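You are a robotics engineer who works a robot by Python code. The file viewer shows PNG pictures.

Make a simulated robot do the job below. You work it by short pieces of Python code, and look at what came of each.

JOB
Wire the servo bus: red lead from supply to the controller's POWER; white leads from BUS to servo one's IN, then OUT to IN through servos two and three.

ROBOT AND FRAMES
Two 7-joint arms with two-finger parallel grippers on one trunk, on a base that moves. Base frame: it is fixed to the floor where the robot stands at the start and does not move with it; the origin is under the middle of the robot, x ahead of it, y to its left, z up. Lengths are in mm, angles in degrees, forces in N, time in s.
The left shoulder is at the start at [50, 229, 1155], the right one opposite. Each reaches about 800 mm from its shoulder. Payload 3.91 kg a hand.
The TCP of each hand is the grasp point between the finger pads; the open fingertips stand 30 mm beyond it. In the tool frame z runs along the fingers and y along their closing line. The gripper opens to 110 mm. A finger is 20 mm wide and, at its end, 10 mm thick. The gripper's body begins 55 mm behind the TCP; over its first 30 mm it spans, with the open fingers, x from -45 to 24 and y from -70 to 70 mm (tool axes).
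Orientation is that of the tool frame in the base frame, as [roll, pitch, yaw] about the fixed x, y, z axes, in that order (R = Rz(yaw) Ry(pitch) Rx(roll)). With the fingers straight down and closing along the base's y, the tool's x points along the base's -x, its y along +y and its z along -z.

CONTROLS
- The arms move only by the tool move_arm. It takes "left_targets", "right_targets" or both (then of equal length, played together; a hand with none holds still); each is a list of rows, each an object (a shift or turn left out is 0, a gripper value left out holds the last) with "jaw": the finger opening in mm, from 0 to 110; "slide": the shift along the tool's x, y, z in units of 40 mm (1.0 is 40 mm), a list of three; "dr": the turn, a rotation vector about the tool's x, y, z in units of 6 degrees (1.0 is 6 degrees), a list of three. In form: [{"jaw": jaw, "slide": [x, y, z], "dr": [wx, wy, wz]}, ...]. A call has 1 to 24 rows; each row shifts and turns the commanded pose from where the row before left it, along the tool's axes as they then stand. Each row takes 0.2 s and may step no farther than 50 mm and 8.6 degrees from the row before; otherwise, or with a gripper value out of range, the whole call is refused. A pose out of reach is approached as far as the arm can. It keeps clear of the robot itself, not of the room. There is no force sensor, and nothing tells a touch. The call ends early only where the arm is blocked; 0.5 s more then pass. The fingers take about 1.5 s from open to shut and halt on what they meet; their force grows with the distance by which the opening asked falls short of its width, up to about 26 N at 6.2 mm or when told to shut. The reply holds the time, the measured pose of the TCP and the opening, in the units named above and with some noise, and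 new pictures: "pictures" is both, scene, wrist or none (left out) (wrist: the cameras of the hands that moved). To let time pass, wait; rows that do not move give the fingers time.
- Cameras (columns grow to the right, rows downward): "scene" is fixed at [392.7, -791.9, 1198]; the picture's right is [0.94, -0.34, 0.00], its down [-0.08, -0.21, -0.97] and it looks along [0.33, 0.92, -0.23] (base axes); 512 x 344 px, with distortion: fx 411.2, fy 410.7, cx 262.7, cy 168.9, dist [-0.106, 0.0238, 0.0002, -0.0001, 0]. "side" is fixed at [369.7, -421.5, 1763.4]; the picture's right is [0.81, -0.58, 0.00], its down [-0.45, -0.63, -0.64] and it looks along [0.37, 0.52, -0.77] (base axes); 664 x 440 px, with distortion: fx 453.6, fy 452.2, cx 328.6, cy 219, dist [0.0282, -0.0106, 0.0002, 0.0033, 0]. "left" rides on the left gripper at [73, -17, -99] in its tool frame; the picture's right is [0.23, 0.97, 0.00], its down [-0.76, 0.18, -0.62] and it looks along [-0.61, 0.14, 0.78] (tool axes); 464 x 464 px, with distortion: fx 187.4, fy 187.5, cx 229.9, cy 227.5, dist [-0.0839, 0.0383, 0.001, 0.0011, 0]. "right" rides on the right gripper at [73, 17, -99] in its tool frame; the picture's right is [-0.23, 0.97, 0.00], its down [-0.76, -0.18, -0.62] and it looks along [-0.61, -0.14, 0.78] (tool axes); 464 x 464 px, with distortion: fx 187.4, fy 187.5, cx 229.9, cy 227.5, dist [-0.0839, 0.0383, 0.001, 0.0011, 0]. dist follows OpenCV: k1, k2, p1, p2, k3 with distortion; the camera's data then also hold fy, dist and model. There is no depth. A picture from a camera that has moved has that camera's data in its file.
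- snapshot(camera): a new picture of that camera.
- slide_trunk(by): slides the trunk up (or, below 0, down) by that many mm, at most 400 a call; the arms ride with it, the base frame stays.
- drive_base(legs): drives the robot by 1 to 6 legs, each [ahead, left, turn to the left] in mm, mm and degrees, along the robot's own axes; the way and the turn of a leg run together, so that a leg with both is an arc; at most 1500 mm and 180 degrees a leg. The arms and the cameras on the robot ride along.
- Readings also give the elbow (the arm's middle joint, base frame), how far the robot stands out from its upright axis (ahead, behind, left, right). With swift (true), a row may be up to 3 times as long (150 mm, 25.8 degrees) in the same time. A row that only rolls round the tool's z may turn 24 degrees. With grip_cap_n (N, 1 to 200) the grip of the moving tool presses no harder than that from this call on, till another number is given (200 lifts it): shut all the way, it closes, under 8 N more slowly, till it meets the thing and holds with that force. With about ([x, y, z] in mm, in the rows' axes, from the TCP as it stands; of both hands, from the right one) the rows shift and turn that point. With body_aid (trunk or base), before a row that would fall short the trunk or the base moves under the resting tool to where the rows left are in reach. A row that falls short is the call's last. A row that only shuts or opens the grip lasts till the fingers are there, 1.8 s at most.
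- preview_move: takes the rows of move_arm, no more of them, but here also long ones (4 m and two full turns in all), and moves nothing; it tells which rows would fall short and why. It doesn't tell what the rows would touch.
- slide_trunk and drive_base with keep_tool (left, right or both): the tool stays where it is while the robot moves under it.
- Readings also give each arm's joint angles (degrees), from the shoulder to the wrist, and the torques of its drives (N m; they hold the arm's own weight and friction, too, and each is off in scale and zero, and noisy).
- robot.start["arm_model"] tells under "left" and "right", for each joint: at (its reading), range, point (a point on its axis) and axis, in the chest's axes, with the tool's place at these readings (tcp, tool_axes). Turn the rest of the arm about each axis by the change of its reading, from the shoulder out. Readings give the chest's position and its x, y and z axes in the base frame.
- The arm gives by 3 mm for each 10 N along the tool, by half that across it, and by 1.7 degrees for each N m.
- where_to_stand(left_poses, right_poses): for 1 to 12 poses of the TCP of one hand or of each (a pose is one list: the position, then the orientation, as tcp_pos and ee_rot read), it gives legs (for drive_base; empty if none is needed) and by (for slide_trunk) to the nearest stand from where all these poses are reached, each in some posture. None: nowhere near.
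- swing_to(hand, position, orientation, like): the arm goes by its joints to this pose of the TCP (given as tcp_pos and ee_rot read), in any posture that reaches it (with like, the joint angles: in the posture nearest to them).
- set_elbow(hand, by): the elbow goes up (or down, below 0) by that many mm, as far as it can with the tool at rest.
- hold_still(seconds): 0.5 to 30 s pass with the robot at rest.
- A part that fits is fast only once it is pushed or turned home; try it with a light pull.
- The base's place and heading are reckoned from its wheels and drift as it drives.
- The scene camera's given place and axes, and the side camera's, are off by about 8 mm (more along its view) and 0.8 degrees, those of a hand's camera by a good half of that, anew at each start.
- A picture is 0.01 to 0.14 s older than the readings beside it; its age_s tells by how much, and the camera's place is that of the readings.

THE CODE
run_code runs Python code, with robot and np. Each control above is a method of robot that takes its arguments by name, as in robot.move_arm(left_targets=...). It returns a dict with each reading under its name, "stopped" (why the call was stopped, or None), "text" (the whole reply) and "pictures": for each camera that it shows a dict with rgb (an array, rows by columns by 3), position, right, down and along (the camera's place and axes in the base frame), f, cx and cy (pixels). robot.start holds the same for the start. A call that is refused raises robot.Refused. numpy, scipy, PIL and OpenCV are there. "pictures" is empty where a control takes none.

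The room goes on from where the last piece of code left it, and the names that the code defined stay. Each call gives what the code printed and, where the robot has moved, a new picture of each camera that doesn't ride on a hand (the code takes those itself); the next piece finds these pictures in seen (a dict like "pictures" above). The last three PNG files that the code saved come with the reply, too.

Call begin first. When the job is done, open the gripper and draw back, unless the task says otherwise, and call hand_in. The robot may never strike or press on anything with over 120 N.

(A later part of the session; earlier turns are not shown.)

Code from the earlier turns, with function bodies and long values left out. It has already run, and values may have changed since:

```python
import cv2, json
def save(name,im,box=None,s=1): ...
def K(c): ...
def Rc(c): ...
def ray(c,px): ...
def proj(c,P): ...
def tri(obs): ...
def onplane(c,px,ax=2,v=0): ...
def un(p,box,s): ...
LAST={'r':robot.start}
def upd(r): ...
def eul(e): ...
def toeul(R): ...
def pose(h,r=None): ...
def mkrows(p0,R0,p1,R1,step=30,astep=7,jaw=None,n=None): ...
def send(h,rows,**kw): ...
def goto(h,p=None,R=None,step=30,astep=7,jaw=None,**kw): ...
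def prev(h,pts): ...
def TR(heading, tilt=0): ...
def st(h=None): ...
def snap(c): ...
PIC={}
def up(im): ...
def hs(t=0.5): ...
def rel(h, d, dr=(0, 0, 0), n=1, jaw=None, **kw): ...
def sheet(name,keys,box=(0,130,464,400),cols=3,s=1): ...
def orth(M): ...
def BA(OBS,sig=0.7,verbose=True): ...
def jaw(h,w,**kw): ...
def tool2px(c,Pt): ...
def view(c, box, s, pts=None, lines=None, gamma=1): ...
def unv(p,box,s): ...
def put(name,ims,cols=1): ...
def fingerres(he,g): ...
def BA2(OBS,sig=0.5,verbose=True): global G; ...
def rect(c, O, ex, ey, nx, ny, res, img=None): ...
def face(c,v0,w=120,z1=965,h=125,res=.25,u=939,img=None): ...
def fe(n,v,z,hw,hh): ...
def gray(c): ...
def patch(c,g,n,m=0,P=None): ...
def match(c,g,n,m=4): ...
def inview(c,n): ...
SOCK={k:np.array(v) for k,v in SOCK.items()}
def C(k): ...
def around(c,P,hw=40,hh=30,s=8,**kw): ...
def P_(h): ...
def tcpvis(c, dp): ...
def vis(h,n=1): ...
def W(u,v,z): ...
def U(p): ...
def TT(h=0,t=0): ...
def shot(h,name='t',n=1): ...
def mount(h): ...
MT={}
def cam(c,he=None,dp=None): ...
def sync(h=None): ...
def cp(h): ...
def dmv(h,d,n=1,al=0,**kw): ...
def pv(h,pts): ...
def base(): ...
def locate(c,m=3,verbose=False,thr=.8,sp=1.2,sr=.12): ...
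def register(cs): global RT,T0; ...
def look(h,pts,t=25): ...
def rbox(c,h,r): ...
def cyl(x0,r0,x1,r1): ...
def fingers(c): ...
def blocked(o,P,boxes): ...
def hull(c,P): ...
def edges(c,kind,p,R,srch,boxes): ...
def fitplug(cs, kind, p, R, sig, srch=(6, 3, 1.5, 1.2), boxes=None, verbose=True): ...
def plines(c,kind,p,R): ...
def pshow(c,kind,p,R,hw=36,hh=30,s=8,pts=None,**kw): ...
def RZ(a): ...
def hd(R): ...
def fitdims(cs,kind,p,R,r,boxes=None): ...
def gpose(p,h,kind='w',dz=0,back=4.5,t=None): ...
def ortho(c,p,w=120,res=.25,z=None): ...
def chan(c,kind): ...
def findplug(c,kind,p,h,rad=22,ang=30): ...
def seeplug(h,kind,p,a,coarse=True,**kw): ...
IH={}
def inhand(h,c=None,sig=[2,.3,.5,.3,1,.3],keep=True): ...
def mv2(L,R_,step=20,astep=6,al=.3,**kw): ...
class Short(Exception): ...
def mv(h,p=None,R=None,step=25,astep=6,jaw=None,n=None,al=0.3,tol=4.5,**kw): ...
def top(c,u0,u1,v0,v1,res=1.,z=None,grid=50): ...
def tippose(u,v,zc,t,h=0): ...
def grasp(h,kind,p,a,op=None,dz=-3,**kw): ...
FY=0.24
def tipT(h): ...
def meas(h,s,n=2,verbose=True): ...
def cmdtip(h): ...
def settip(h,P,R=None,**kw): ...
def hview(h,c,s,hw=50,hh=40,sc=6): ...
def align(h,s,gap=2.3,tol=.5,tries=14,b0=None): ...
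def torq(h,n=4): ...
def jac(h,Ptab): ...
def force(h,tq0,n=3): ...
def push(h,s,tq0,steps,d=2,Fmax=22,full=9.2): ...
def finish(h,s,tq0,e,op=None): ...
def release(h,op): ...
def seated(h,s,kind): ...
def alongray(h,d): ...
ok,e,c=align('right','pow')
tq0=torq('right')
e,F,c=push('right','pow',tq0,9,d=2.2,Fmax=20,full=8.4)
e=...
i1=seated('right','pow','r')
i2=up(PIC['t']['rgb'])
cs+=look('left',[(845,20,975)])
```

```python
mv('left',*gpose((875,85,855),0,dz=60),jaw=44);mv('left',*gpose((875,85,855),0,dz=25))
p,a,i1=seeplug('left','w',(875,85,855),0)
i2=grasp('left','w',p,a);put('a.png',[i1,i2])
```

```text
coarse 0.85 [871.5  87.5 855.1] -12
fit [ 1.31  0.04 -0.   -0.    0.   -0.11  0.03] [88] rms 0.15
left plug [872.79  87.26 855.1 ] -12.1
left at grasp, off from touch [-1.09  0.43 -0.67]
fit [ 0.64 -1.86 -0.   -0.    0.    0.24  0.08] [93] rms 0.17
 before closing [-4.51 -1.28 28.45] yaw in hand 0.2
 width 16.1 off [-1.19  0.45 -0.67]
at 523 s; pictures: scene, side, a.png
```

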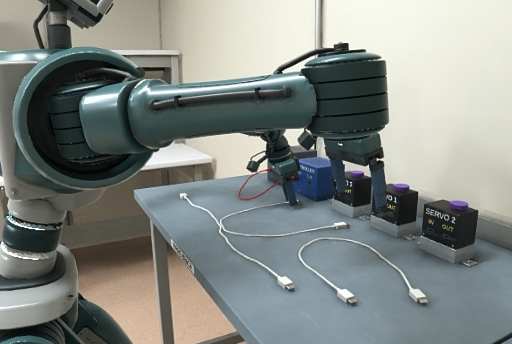

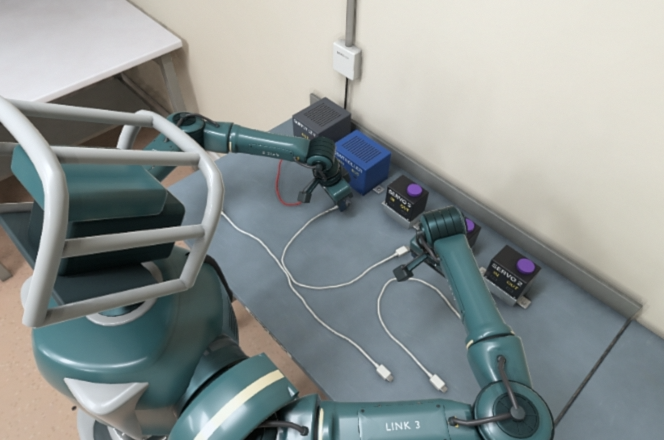

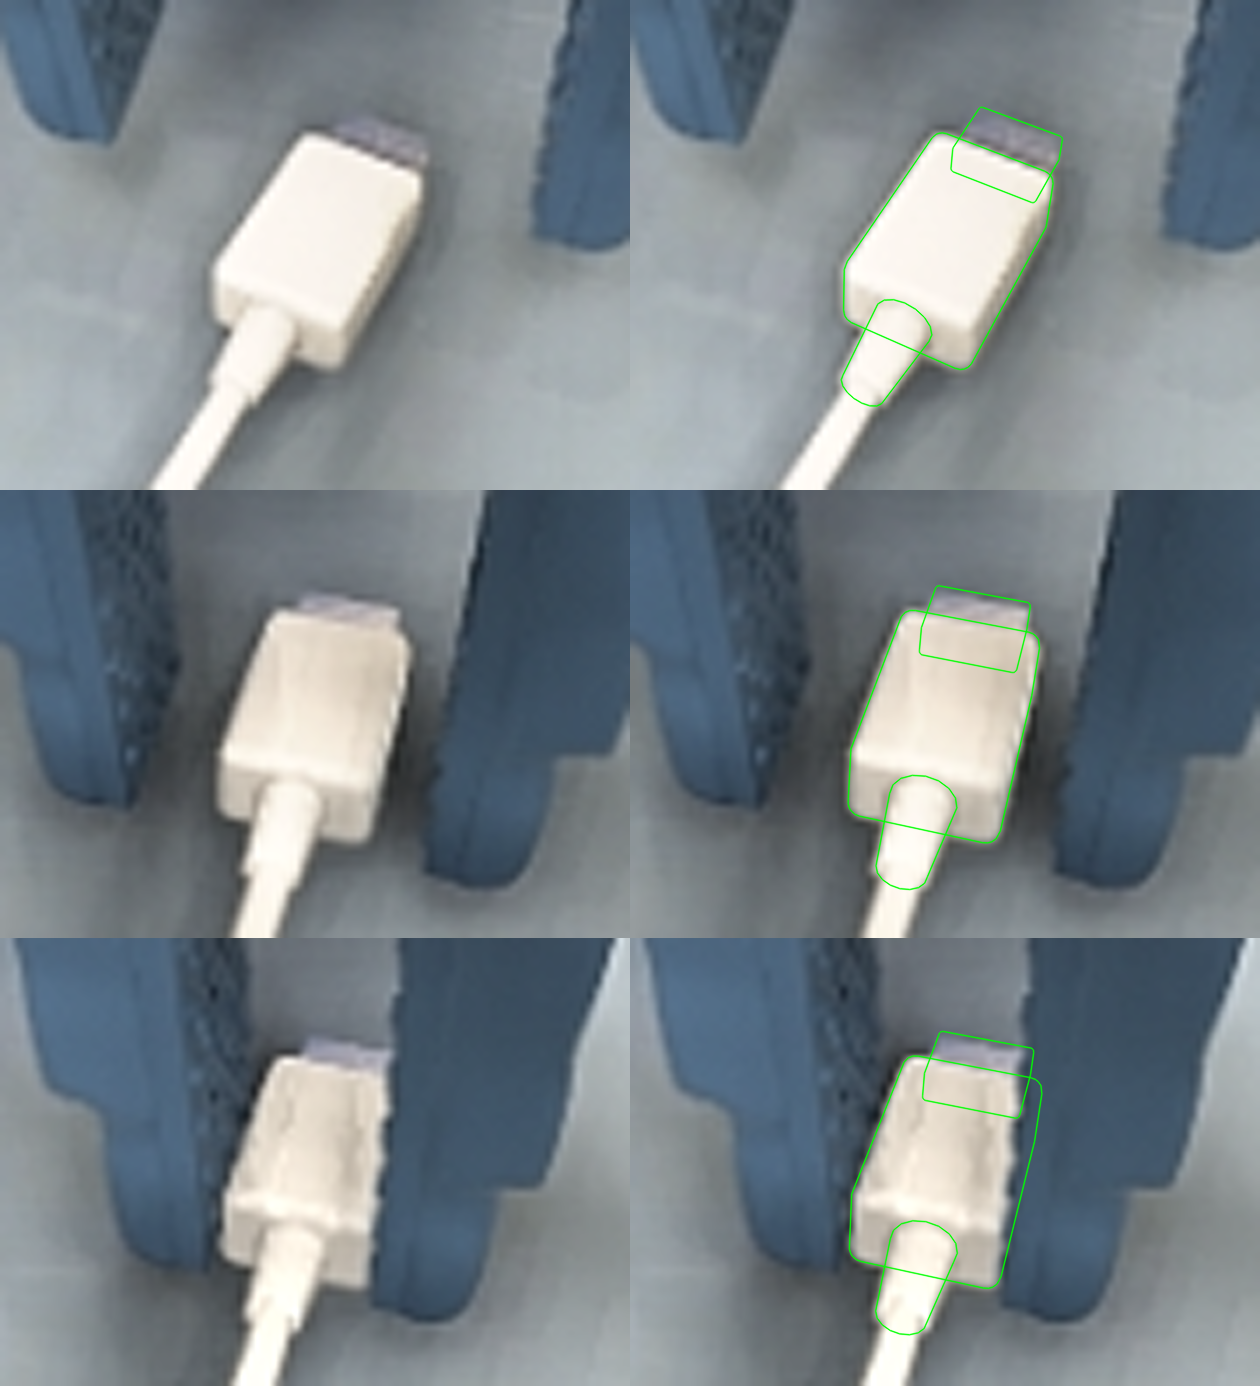

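```python
alongray('left',.6)
dmv('left',(0,0,20),n=3,tol=7)
settip('left',SOCK['bus']+[-35,-5,3],TT(FY,15),step=10,al=.3)
settip('left',SOCK['bus']+[-9,0,0],TT(FY,15),step=8);hs();e,ang,c=meas('left','bus');i1=hview('left',c,'bus')
ok,e,c=align('left','bus',tol=.4,b0=e-(cmdtip('left')-SOCK['bus']));print(ok)
put('a.png',[i1,hview('left',c,'bus')])
```

```text
tip-sock [-9.98  1.37 -0.88] by readings [-10.7    0.81  -0.6 ] cmd [-9. -0. -0.] ang [-0.27 -0.14  0.09] 7
0 err [-2.69 -1.31  0.39] bias [-1.37  0.06 -0.49] ang [-0.22 -0.09  0.17]
1 err [-1.29  0.54  0.22] bias [-0.16  1.25 -0.47] ang [-0.24 -0.12  0.16]
2 err [-1.78 -0.39 -1.02] bias [-0.32  0.51 -1.63] ang [-0.23 -0.1   0.16]
3 err [-1.58 -0.65  0.27] bias [ 0.01  0.15 -0.59] ang [-0.24 -0.05  0.14]
4 err [-2.67 -0.83  0.15] bias [-0.93 -0.16 -0.66] ang [-0.22 -0.12  0.15]
5 err [-2.19 -0.01  0.04] bias [-0.51  0.52 -0.75] ang [-0.23 -0.16  0.17]
True
at 537 s; pictures: scene, side, a.png
```

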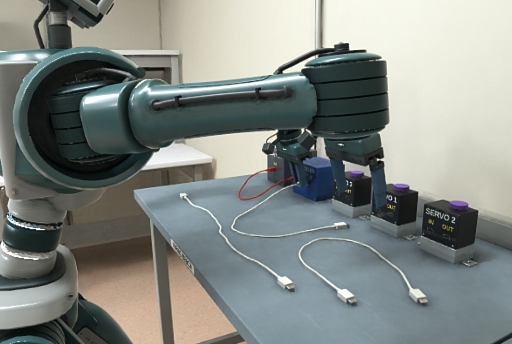

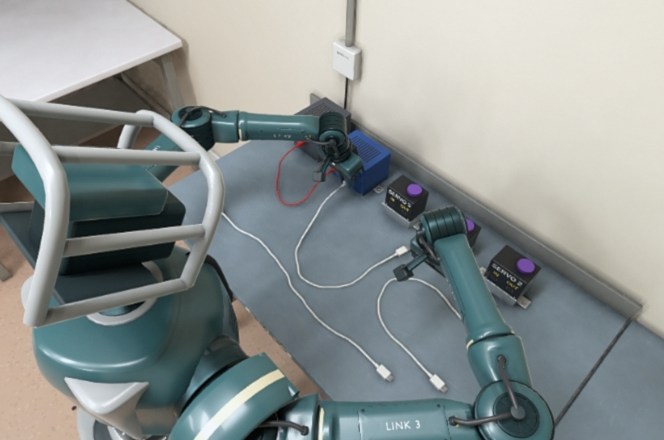

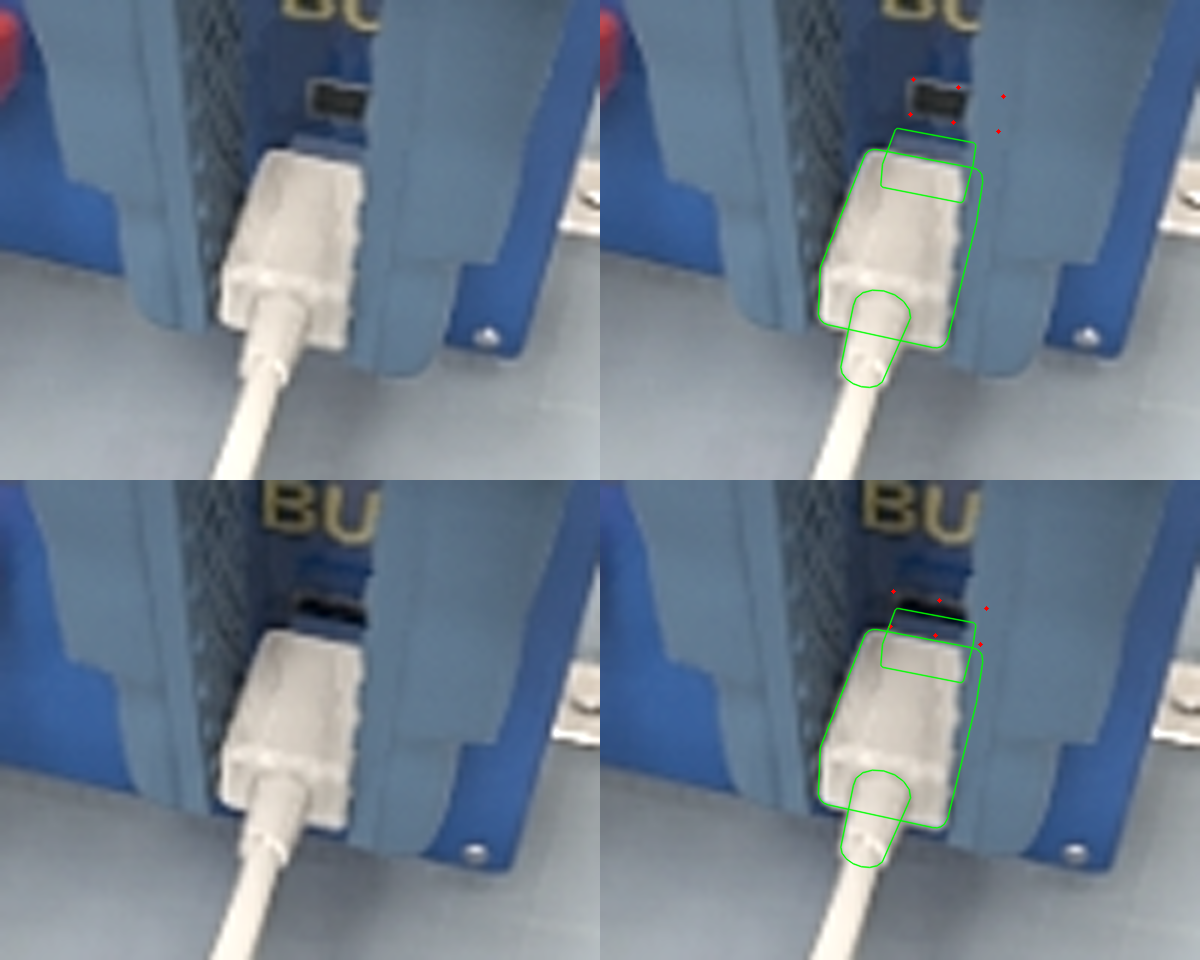

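```python
tq0=torq('left')
dmv('left',(5,0,0),tol=25);hs();e,ang,c=meas('left','bus');print(force('left',tq0));i1=hview('left',c,'bus')
e,F,c=push('left','bus',tq0,1,d=2)
put('a.png',[i1,hview('left',c,'bus')])
```

```text
tip-sock [1.95 0.36 0.56] by readings [ 1.83  0.72 -0.13] cmd [ 3.32 -0.53  0.79] ang [-0.2   0.16  0.15] 9
[ 4.05 -0.71 -1.17]
cmd 5.3 tip [2.99 0.16 0.57] F [ 6.12 -0.54 -1.78] ang [-0.23  0.23  0.1 ]
at 544 s; pictures: scene, side, a.png
```

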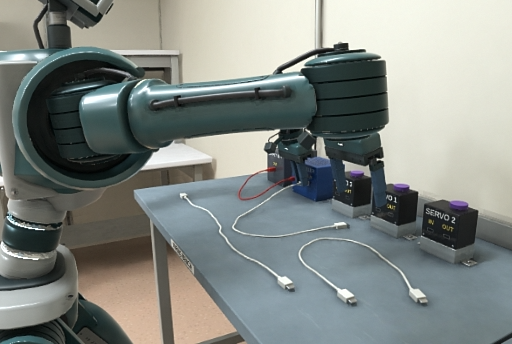

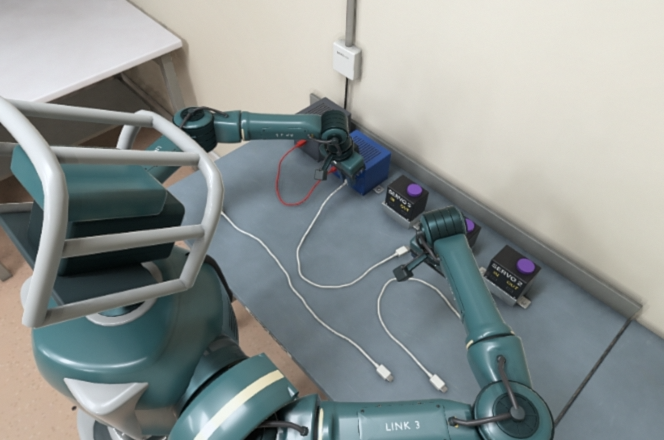

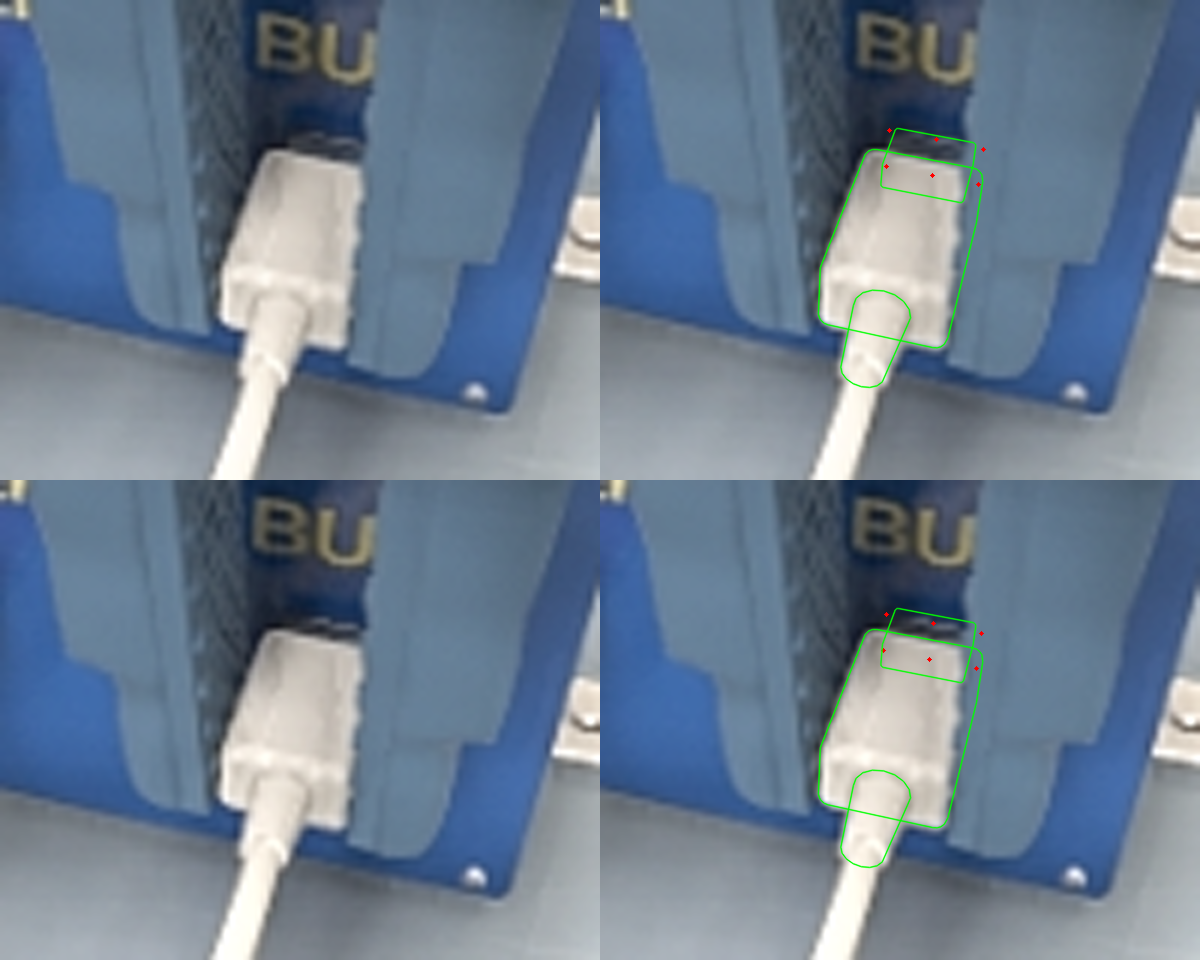

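```python
dmv('left',(0,0,.6),tol=25)
e,F,c=push('left','bus',tq0,8,d=2.2,Fmax=20,full=7.8)
put('a.png',[hview('left',c,'bus')])
if e[0]>7.8: e=finish('left','bus',tq0,e)
```

```text
cmd 7.5 tip [3.84 0.11 0.57] F [ 8.89 -1.61 -1.97] ang [-0.17  0.43  0.2 ]
cmd 9.7 tip [4.35 0.01 0.55] F [10.09 -1.73 -1.89] ang [0.14 0.41 0.25]
cmd 11.9 tip [ 8.02 -0.17  0.52] F [ 8.28 -1.02 -1.22] ang [0.1  0.27 0.21]
cmd 14.1 tip [ 8.73 -0.08  0.51] F [11.21 -1.32  0.43] ang [0.16 0.54 0.06]
cmd 16.3 tip [ 8.75 -0.11  0.47] F [15.01 -2.37  0.41] ang [0.26 0.83 0.1 ]
relaxed [ 8.76 -0.12  0.56] [-0.79  0.61  0.67]
light pull [ 8.74 -0.1   0.59] [-3.2   0.51  0.52]
pressed [ 8.79 -0.08  0.49] [11.56 -2.08 -0.17]
relaxed [ 8.8  -0.1   0.53] [ 3.47 -0.86  0.45]
at 568 s; pictures: scene, side, a.png
```

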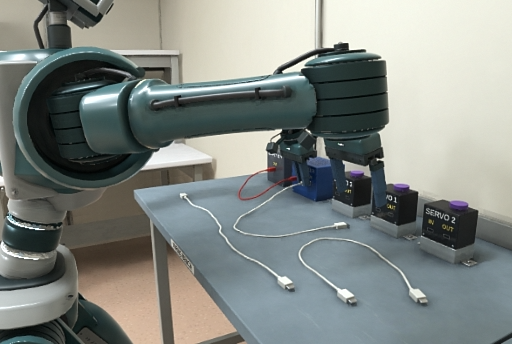

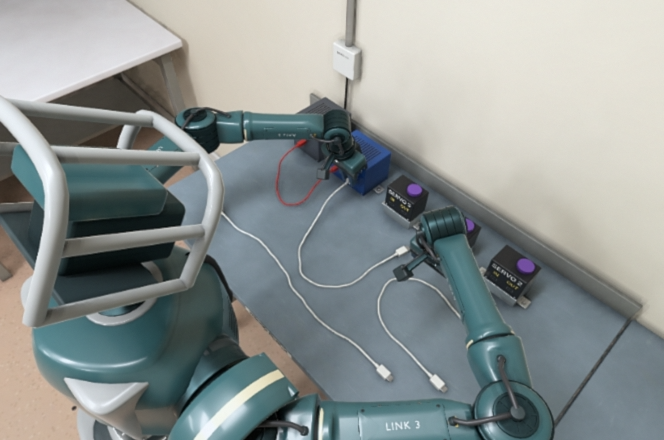

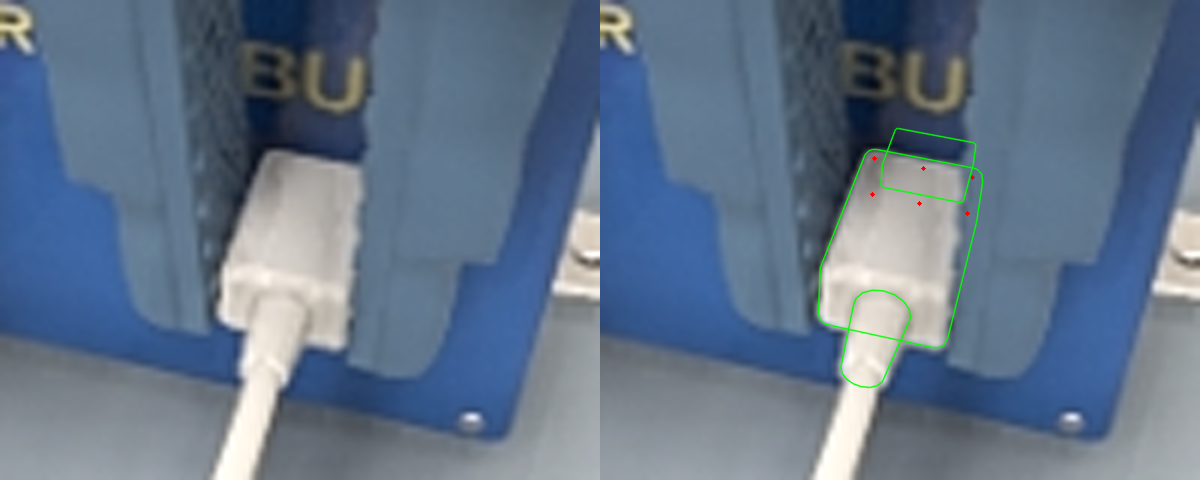

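```python
dmv('left',(-1,0,0),tol=25);release('left',30)
mv('left',(865,120,965),TT(0,25),jaw=100);i0=seated('left','bus','w')
mv('left',(780,200,1020),TT(0,15))
mv('right',*gpose((875,-120,855),-15,dz=60),jaw=44);mv('right',*gpose((875,-120,855),-15,dz=25))
p,a,i1=seeplug('right','w',(875,-120,855),-15);put('a.png',[i0,i1])
```

```text
bus plug off its seated place by [ 0.23 -0.24  0.01] [0.11 0.16 0.52] 16
coarse 0.92 [ 874.  -122.5  855.1] -12
fit [ 0.67  0.17 -0.   -0.   -0.    0.22 -0.05] [86] rms 0.18
right plug [ 874.69 -122.48  855.1 ] -11.8
at 577 s; pictures: scene, side, a.png
```

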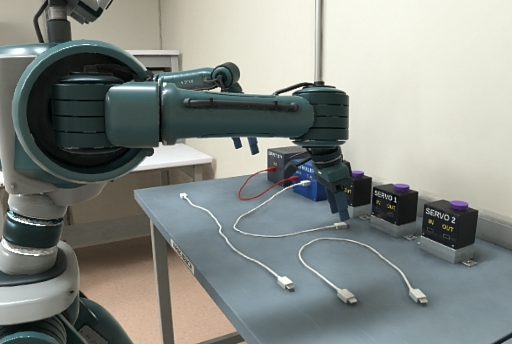

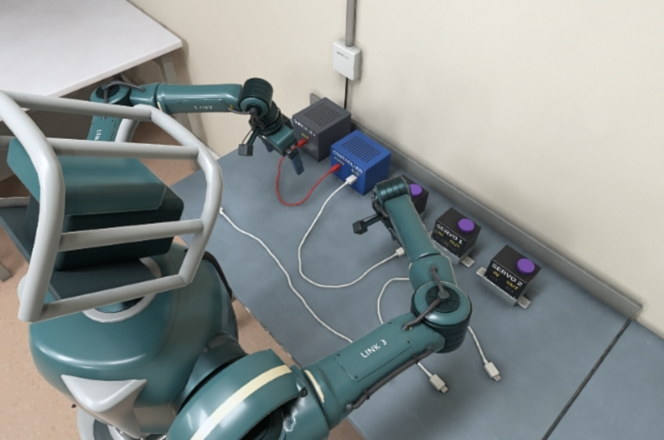

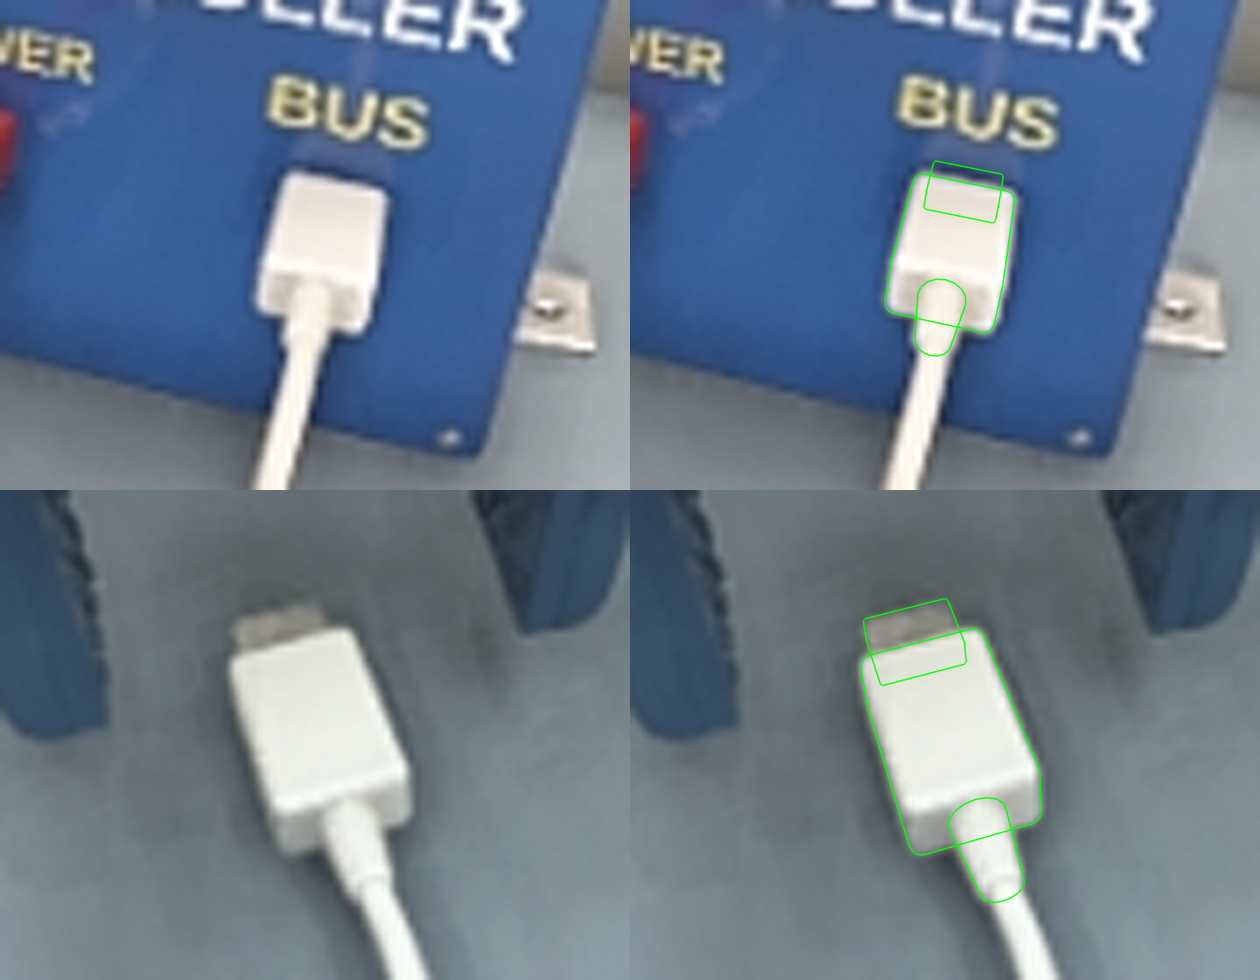

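```python
def lineup(h,s):
    settip(h,SOCK[s]+[-9,0,0],TT(FY,15),step=8);hs();e,ang,c=meas(h,s);i1=hview(h,c,s)
    ok,e,c=align(h,s,tol=.42,b0=e-(cmdtip(h)-SOCK[s]));print(ok)
    put('b.png',[i1,hview(h,c,s)]);return ok
i2=grasp('right','w',p,a,back=3.8);put('a.png',[i2]);alongray('right',1.2)
assert 14.5<LAST['r']['right_gripper_width']<17
dmv('right',(0,0,45),n=5,tol=7)
settip('right',SOCK['s1in']+[-35,0,8],TT(FY,15),step=10,al=.3)
ok=lineup('right','s1in')
```

```text
right at grasp, off from touch [-0.53  2.38  1.03]
fit [ 0.16  2.12 -0.   -0.   -0.    0.67  0.08] [94] rms 0.16
 before closing [-1.04 -1.29 27.52] yaw in hand 0.7
 width 16.0 off [0.49 1.64 0.43]
tip-sock [-9.73  1.56  0.48] by readings [-8.87  2.01  0.53] cmd [-9.  0. -0.] ang [-0.07 -0.15  0.23] 16
0 err [-1.74 -0.11 -0.69] bias [-0.17  1.45 -0.21] ang [-0.08 -0.24  0.23]
1 err [-1.2   0.62  0.29] bias [0.65 2.12 0.43] ang [-0.07 -0.23  0.23]
2 err [-2.68  0.39  1.33] bias [-0.47  2.1   1.56] ang [-0.06 -0.27  0.25]
3 err [-2.42 -0.03  0.89] bias [-0.3   1.78  1.45] ang [-0.08 -0.28  0.23]
4 err [-1.73 -1.23 -0.28] bias [0.36 0.57 0.46] ang [-0.08 -0.24  0.23]
5 err [-1.74 -1.33 -0.4 ] bias [0.44 0.26 0.3 ] ang [-0.07 -0.22  0.25]
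6 err [-0.92 -0.37 -0.4 ] bias [1.46 1.01 0.26] ang [-0.08 -0.25  0.23]
True
at 597 s; pictures: scene, side, a.png, b.png
```

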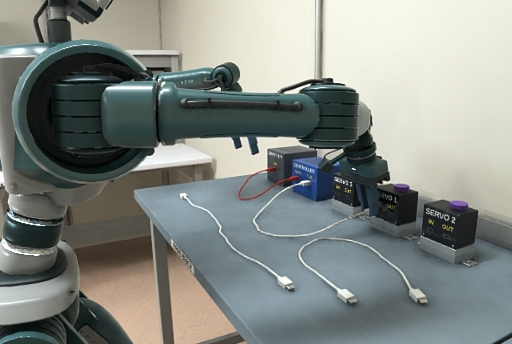

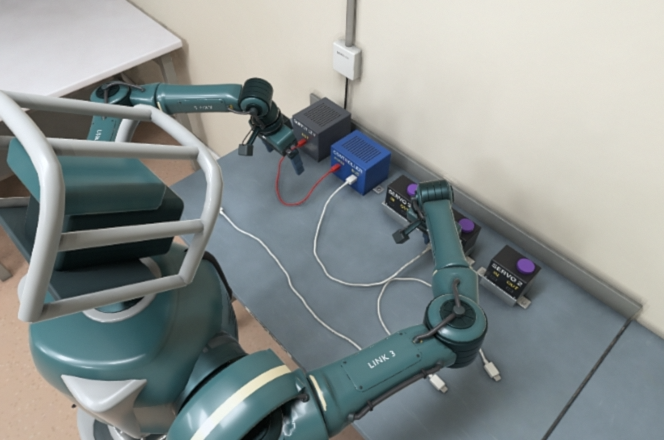

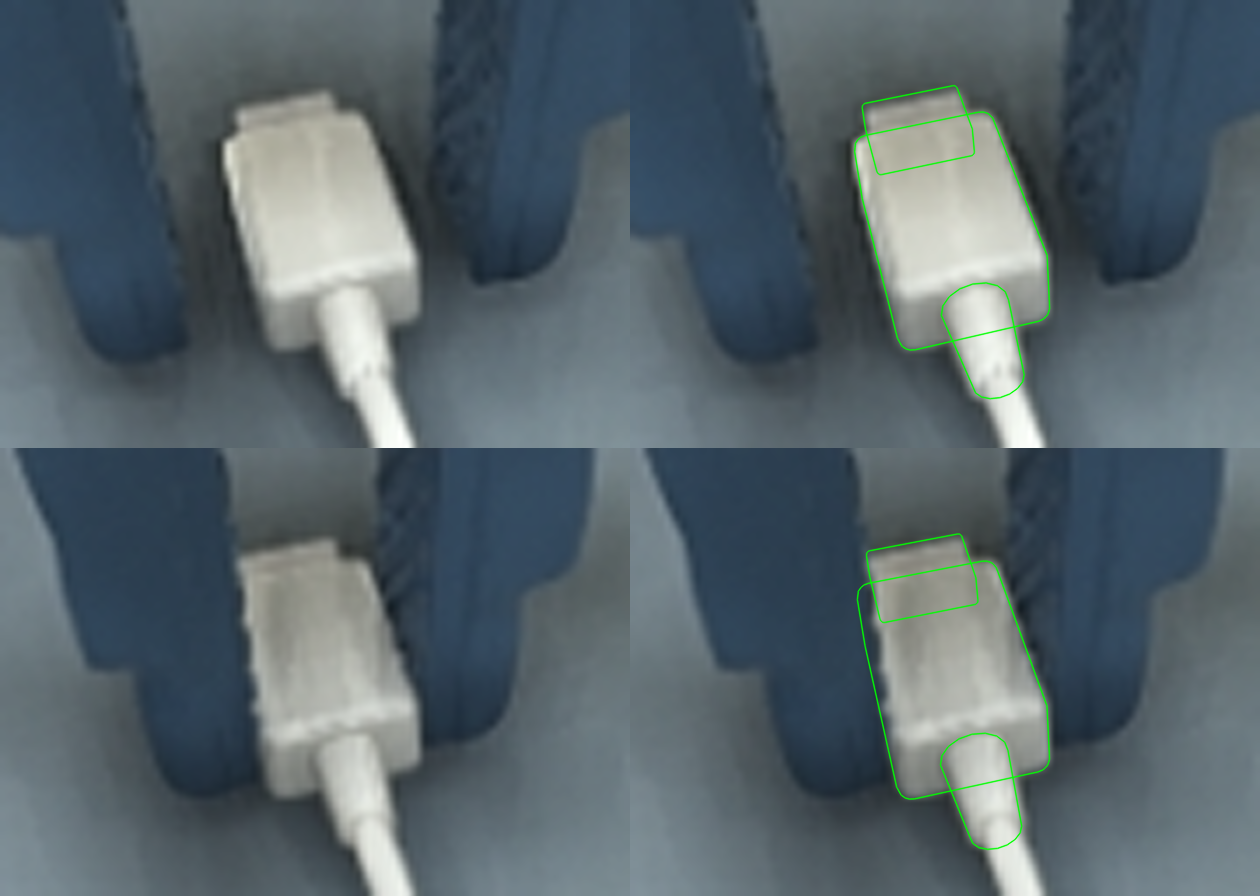

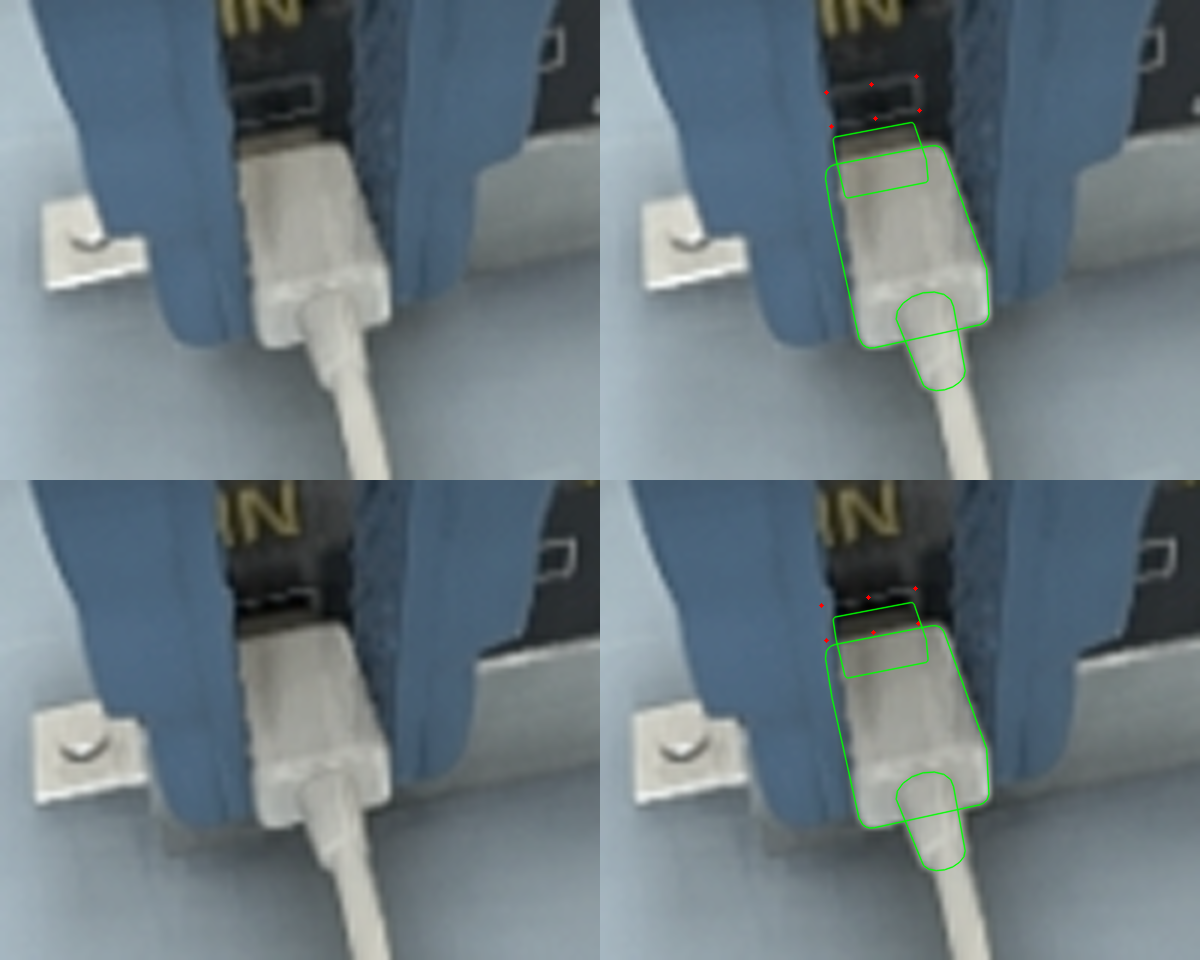

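```python
def insert(h,s):
    tq0=torq(h)
    dmv(h,(5,0,0),tol=25);hs();e,ang,c=meas(h,s);print(force(h,tq0))
    e,F,c=push(h,s,tq0,1,d=2)
    if e[0]<2.3: put('a.png',[hview(h,c,s)]);print('NOT IN');return False,tq0
    e,F,c=push(h,s,tq0,8,d=2.2,Fmax=20,full=7.8);put('a.png',[hview(h,c,s)])
    if e[0]<7.8: print('NOT HOME');return False,tq0
    finish(h,s,tq0,e);return True,tq0
ok,tq0=insert('right','s1in')
```

```text
tip-sock [ 2.29 -0.22 -0.13] by readings [ 2.59  0.33 -0.82] cmd [ 2.62 -1.38 -0.66] ang [-0.06 -0.16  0.22] 14
[ 2.71  0.47 -0.63]
cmd 4.6 tip [ 2.91 -0.03 -0.14] F [ 5.54  0.66 -2.59] ang [-0.04  0.08  0.21]
cmd 6.8 tip [ 4.37  0.1  -0.16] F [ 7.33 -0.27 -1.81] ang [-0.01  0.24  0.36]
cmd 9.0 tip [ 5.    0.   -0.17] F [ 9.39 -0.18 -2.43] ang [0.01 0.4  0.36]
cmd 11.2 tip [ 8.55  0.21 -0.22] F [ 7.41  0.64 -2.97] ang [-0.06  0.16  0.23]
cmd 13.4 tip [ 9.32  0.16 -0.2 ] F [10.32  1.63 -3.79] ang [-0.12  0.33  0.16]
cmd 15.6 tip [ 9.39  0.22 -0.24] F [14.45  2.88 -3.28] ang [-0.23  0.73  0.19]
relaxed [ 9.42  0.27 -0.14] [ 1.91 -0.63  0.1 ]
light pull [ 9.41  0.29 -0.14] [-1.15 -2.52  0.37]
pressed [ 9.4   0.31 -0.24] [11.51  0.76 -1.53]
relaxed [ 9.43  0.32 -0.18] [ 1.98 -3.45  0.31]
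at 627 s; pictures: scene, side, a.png
```

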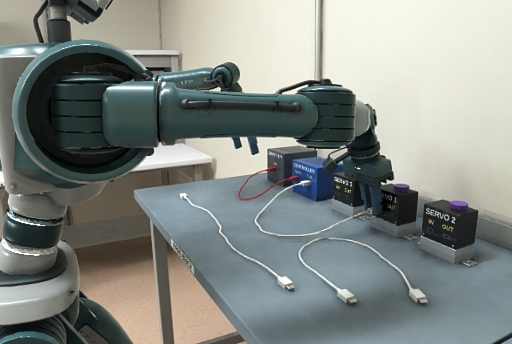

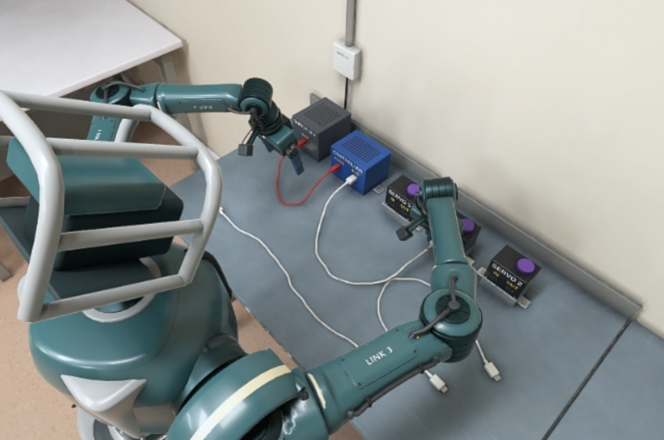

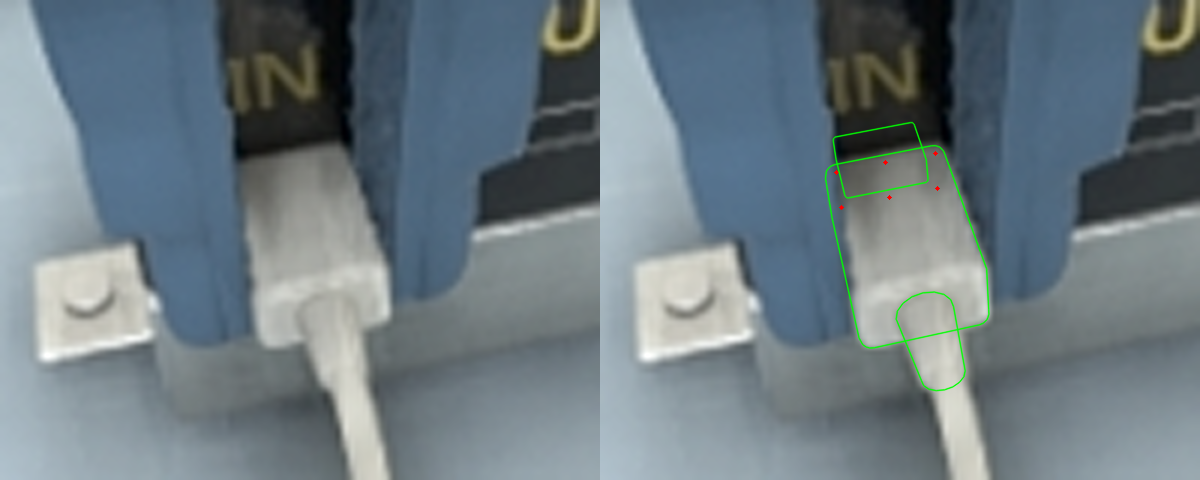

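```python
dmv('right',(-.8,.8,0),tol=25);release('right',30)
mv('right',(865,-190,965),TT(0,25),jaw=100);i0=seated('right','s1in','w');put('a.png',[i0])
mv('right',(740,-420,1040),TT(-80,10));hs();cr=cam(shot('right','t',2))
put('b.png',[top(cr,560,960,-560,-120,.45)]);st('right')
```

```text
s1in plug off its seated place by [0.59 0.09 0.02] [0.13 0.34 0.16] 19
right [786.1, -321.9, 1039.9] [179.7, 10.2, 107.3] 99.9 q [100.9, 64.0, -91.7, 102.9, -92.6, 101.6, -62.0] elbow [556.6, -489.4, 1188.4]
at 635 s; pictures: scene, side, a.png, b.png
```

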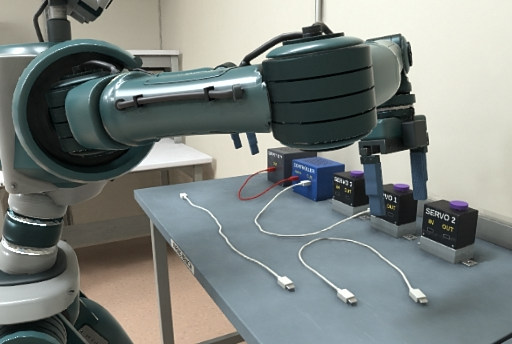

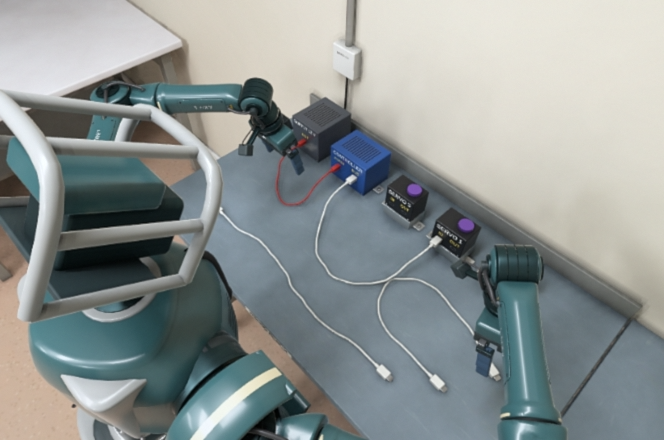

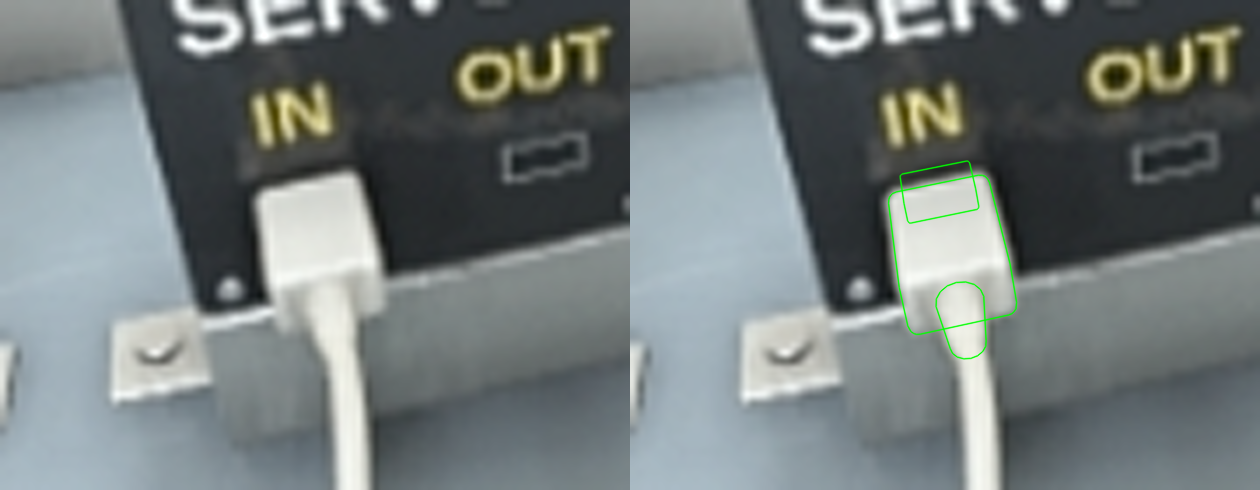

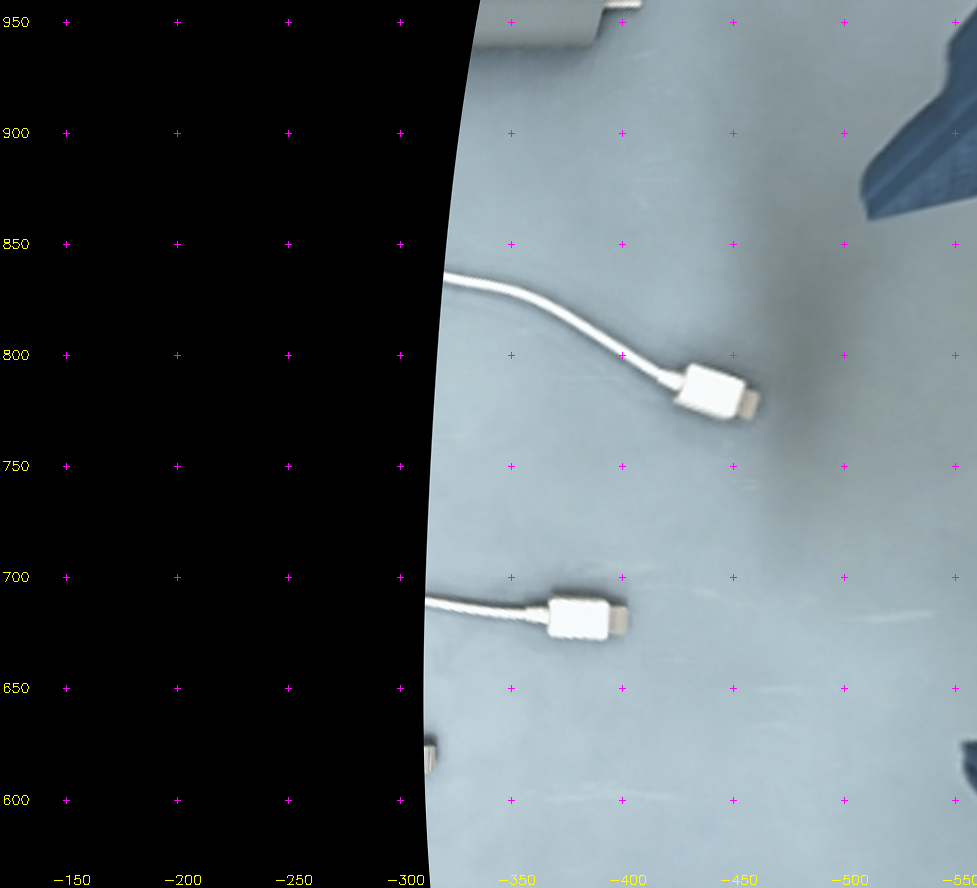

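```python
print(pv('right',[gpose((783,-438,855),-105,dz=25),gpose((783,-438,855),-105)]))
mv('right',*gpose((783,-438,855),-105,dz=60),jaw=44);mv('right',*gpose((783,-438,855),-105,dz=25))
p,a,i1=seeplug('right','w',(783,-438,855),-105)
i2=grasp('right','w',p,a,back=3.8);put('a.png',[i1,i2]);alongray('right',1.0)
assert 14.5<LAST['r']['right_gripper_width']<17
dmv('right',(0,0,40),n=5,tol=7)
mv('right',*gpose((830,-490,855),-75,dz=70),step=15)
mv('right',*gpose((880,-400,855),-30,dz=110),step=15)
```

```text
every row is in reach
coarse 0.81 [ 784.5 -437.5  855.1] -111
fit [-0.8   0.34 -0.   -0.    0.    1.54  0.16] [82] rms 0.14
right plug [ 785.1  -436.88  855.1 ] -109.5
right at grasp, off from touch [-1.03 -0.15  0.13]
fit [ 0.12 -0.72  0.    0.    0.    0.29  0.18] [94] rms 0.15
 before closing [-1.08 -2.16 27.46] yaw in hand 0.3
 width 15.7 off [-0.91  0.04  1.73]
at 647 s; pictures: scene, side, a.png
```

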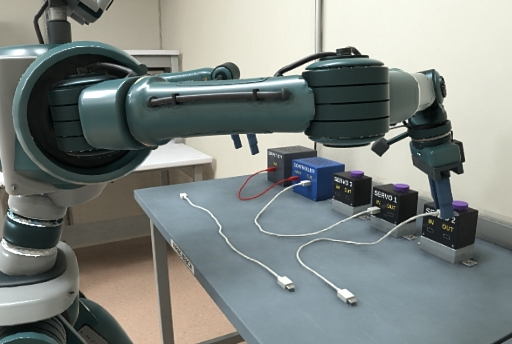

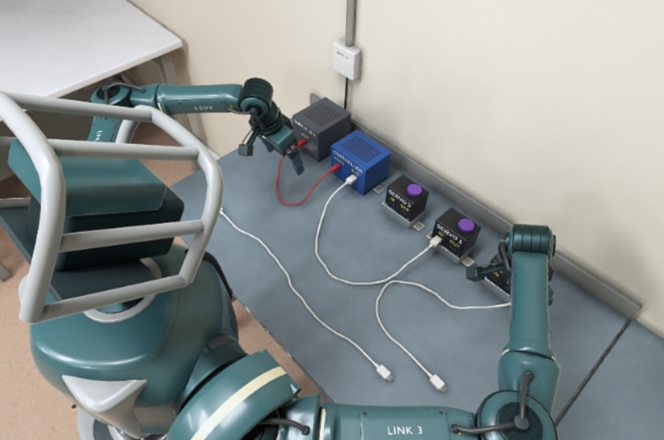

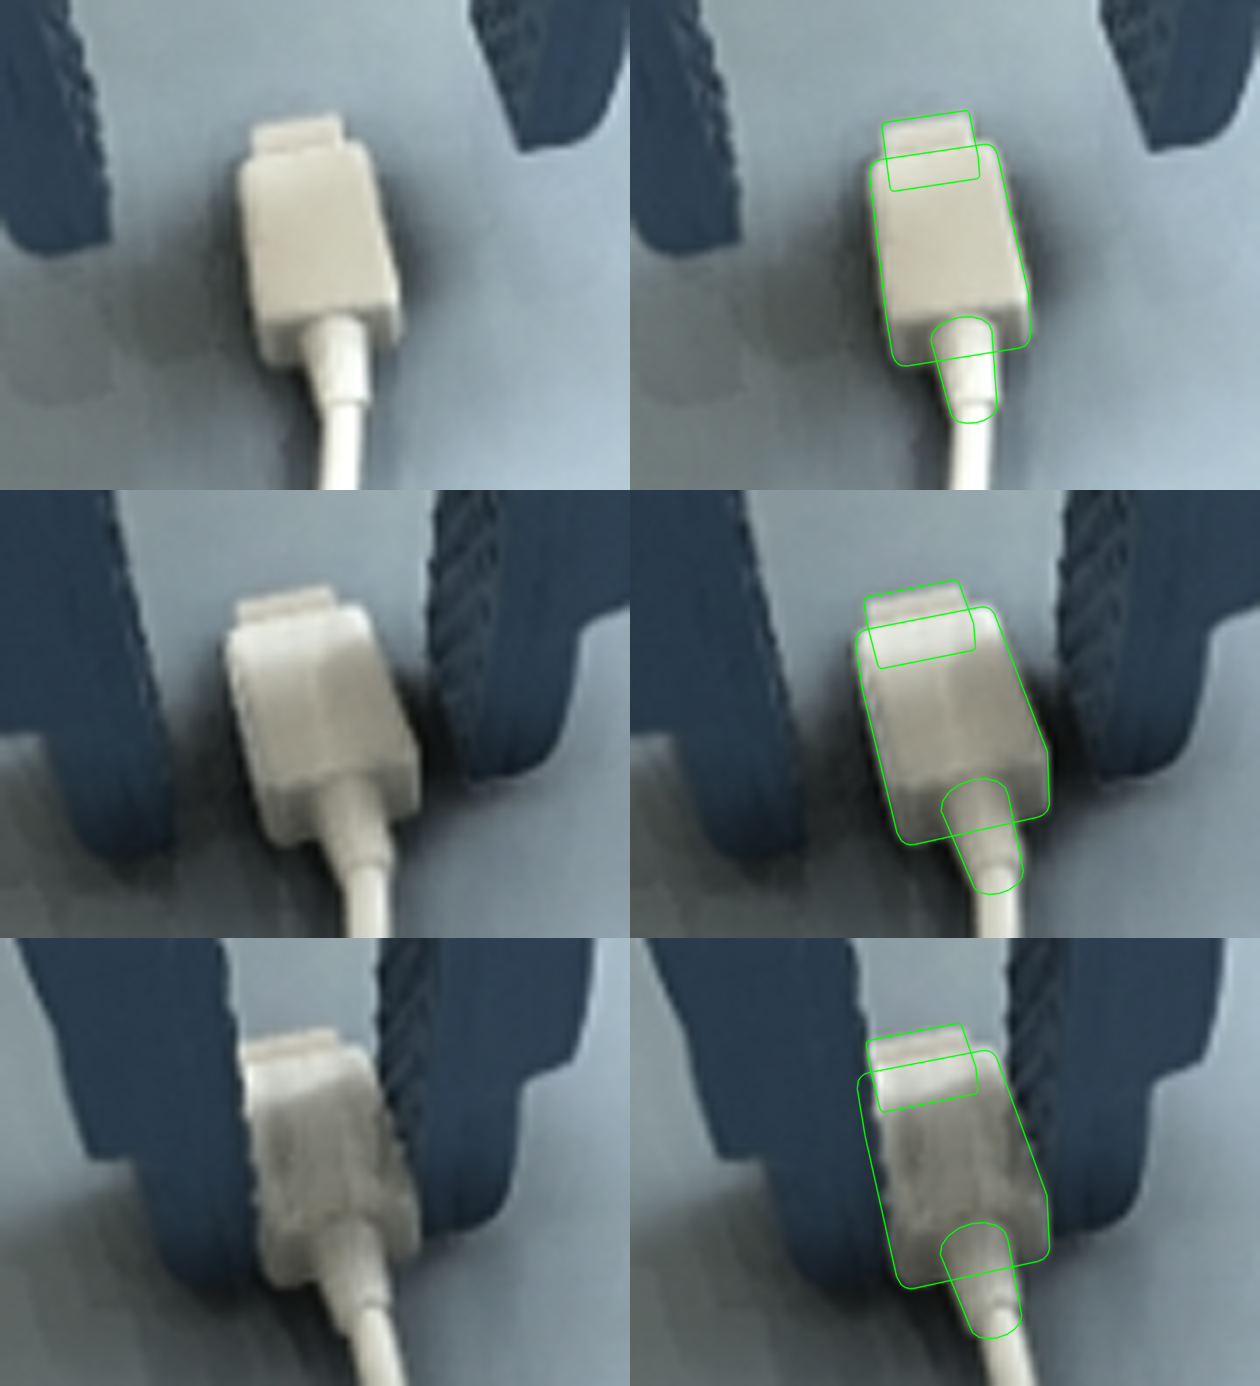

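```python
pts=[((850,-420,1090),TT(-20,28)),((850,-300,1120),TT(5,32)),((860,-230,1060),TT(8,25))]
print(pv('right',pts))
mv('right',*pts[0],step=15);mv('right',*pts[1],step=15);hs();a1=snap('scene')['rgb']
mv('right',*pts[2],step=12);hs();a2=snap('scene')['rgb']
put('a.png',[cv2.resize(x[110:330,200:512],None,fx=3,fy=3,interpolation=cv2.INTER_CUBIC) for x in (a1,a2)]);print(LAST['r']['right_gripper_width'])
```

```text
every row is in reach
15.8
at 654 s; pictures: scene, side, a.png
```

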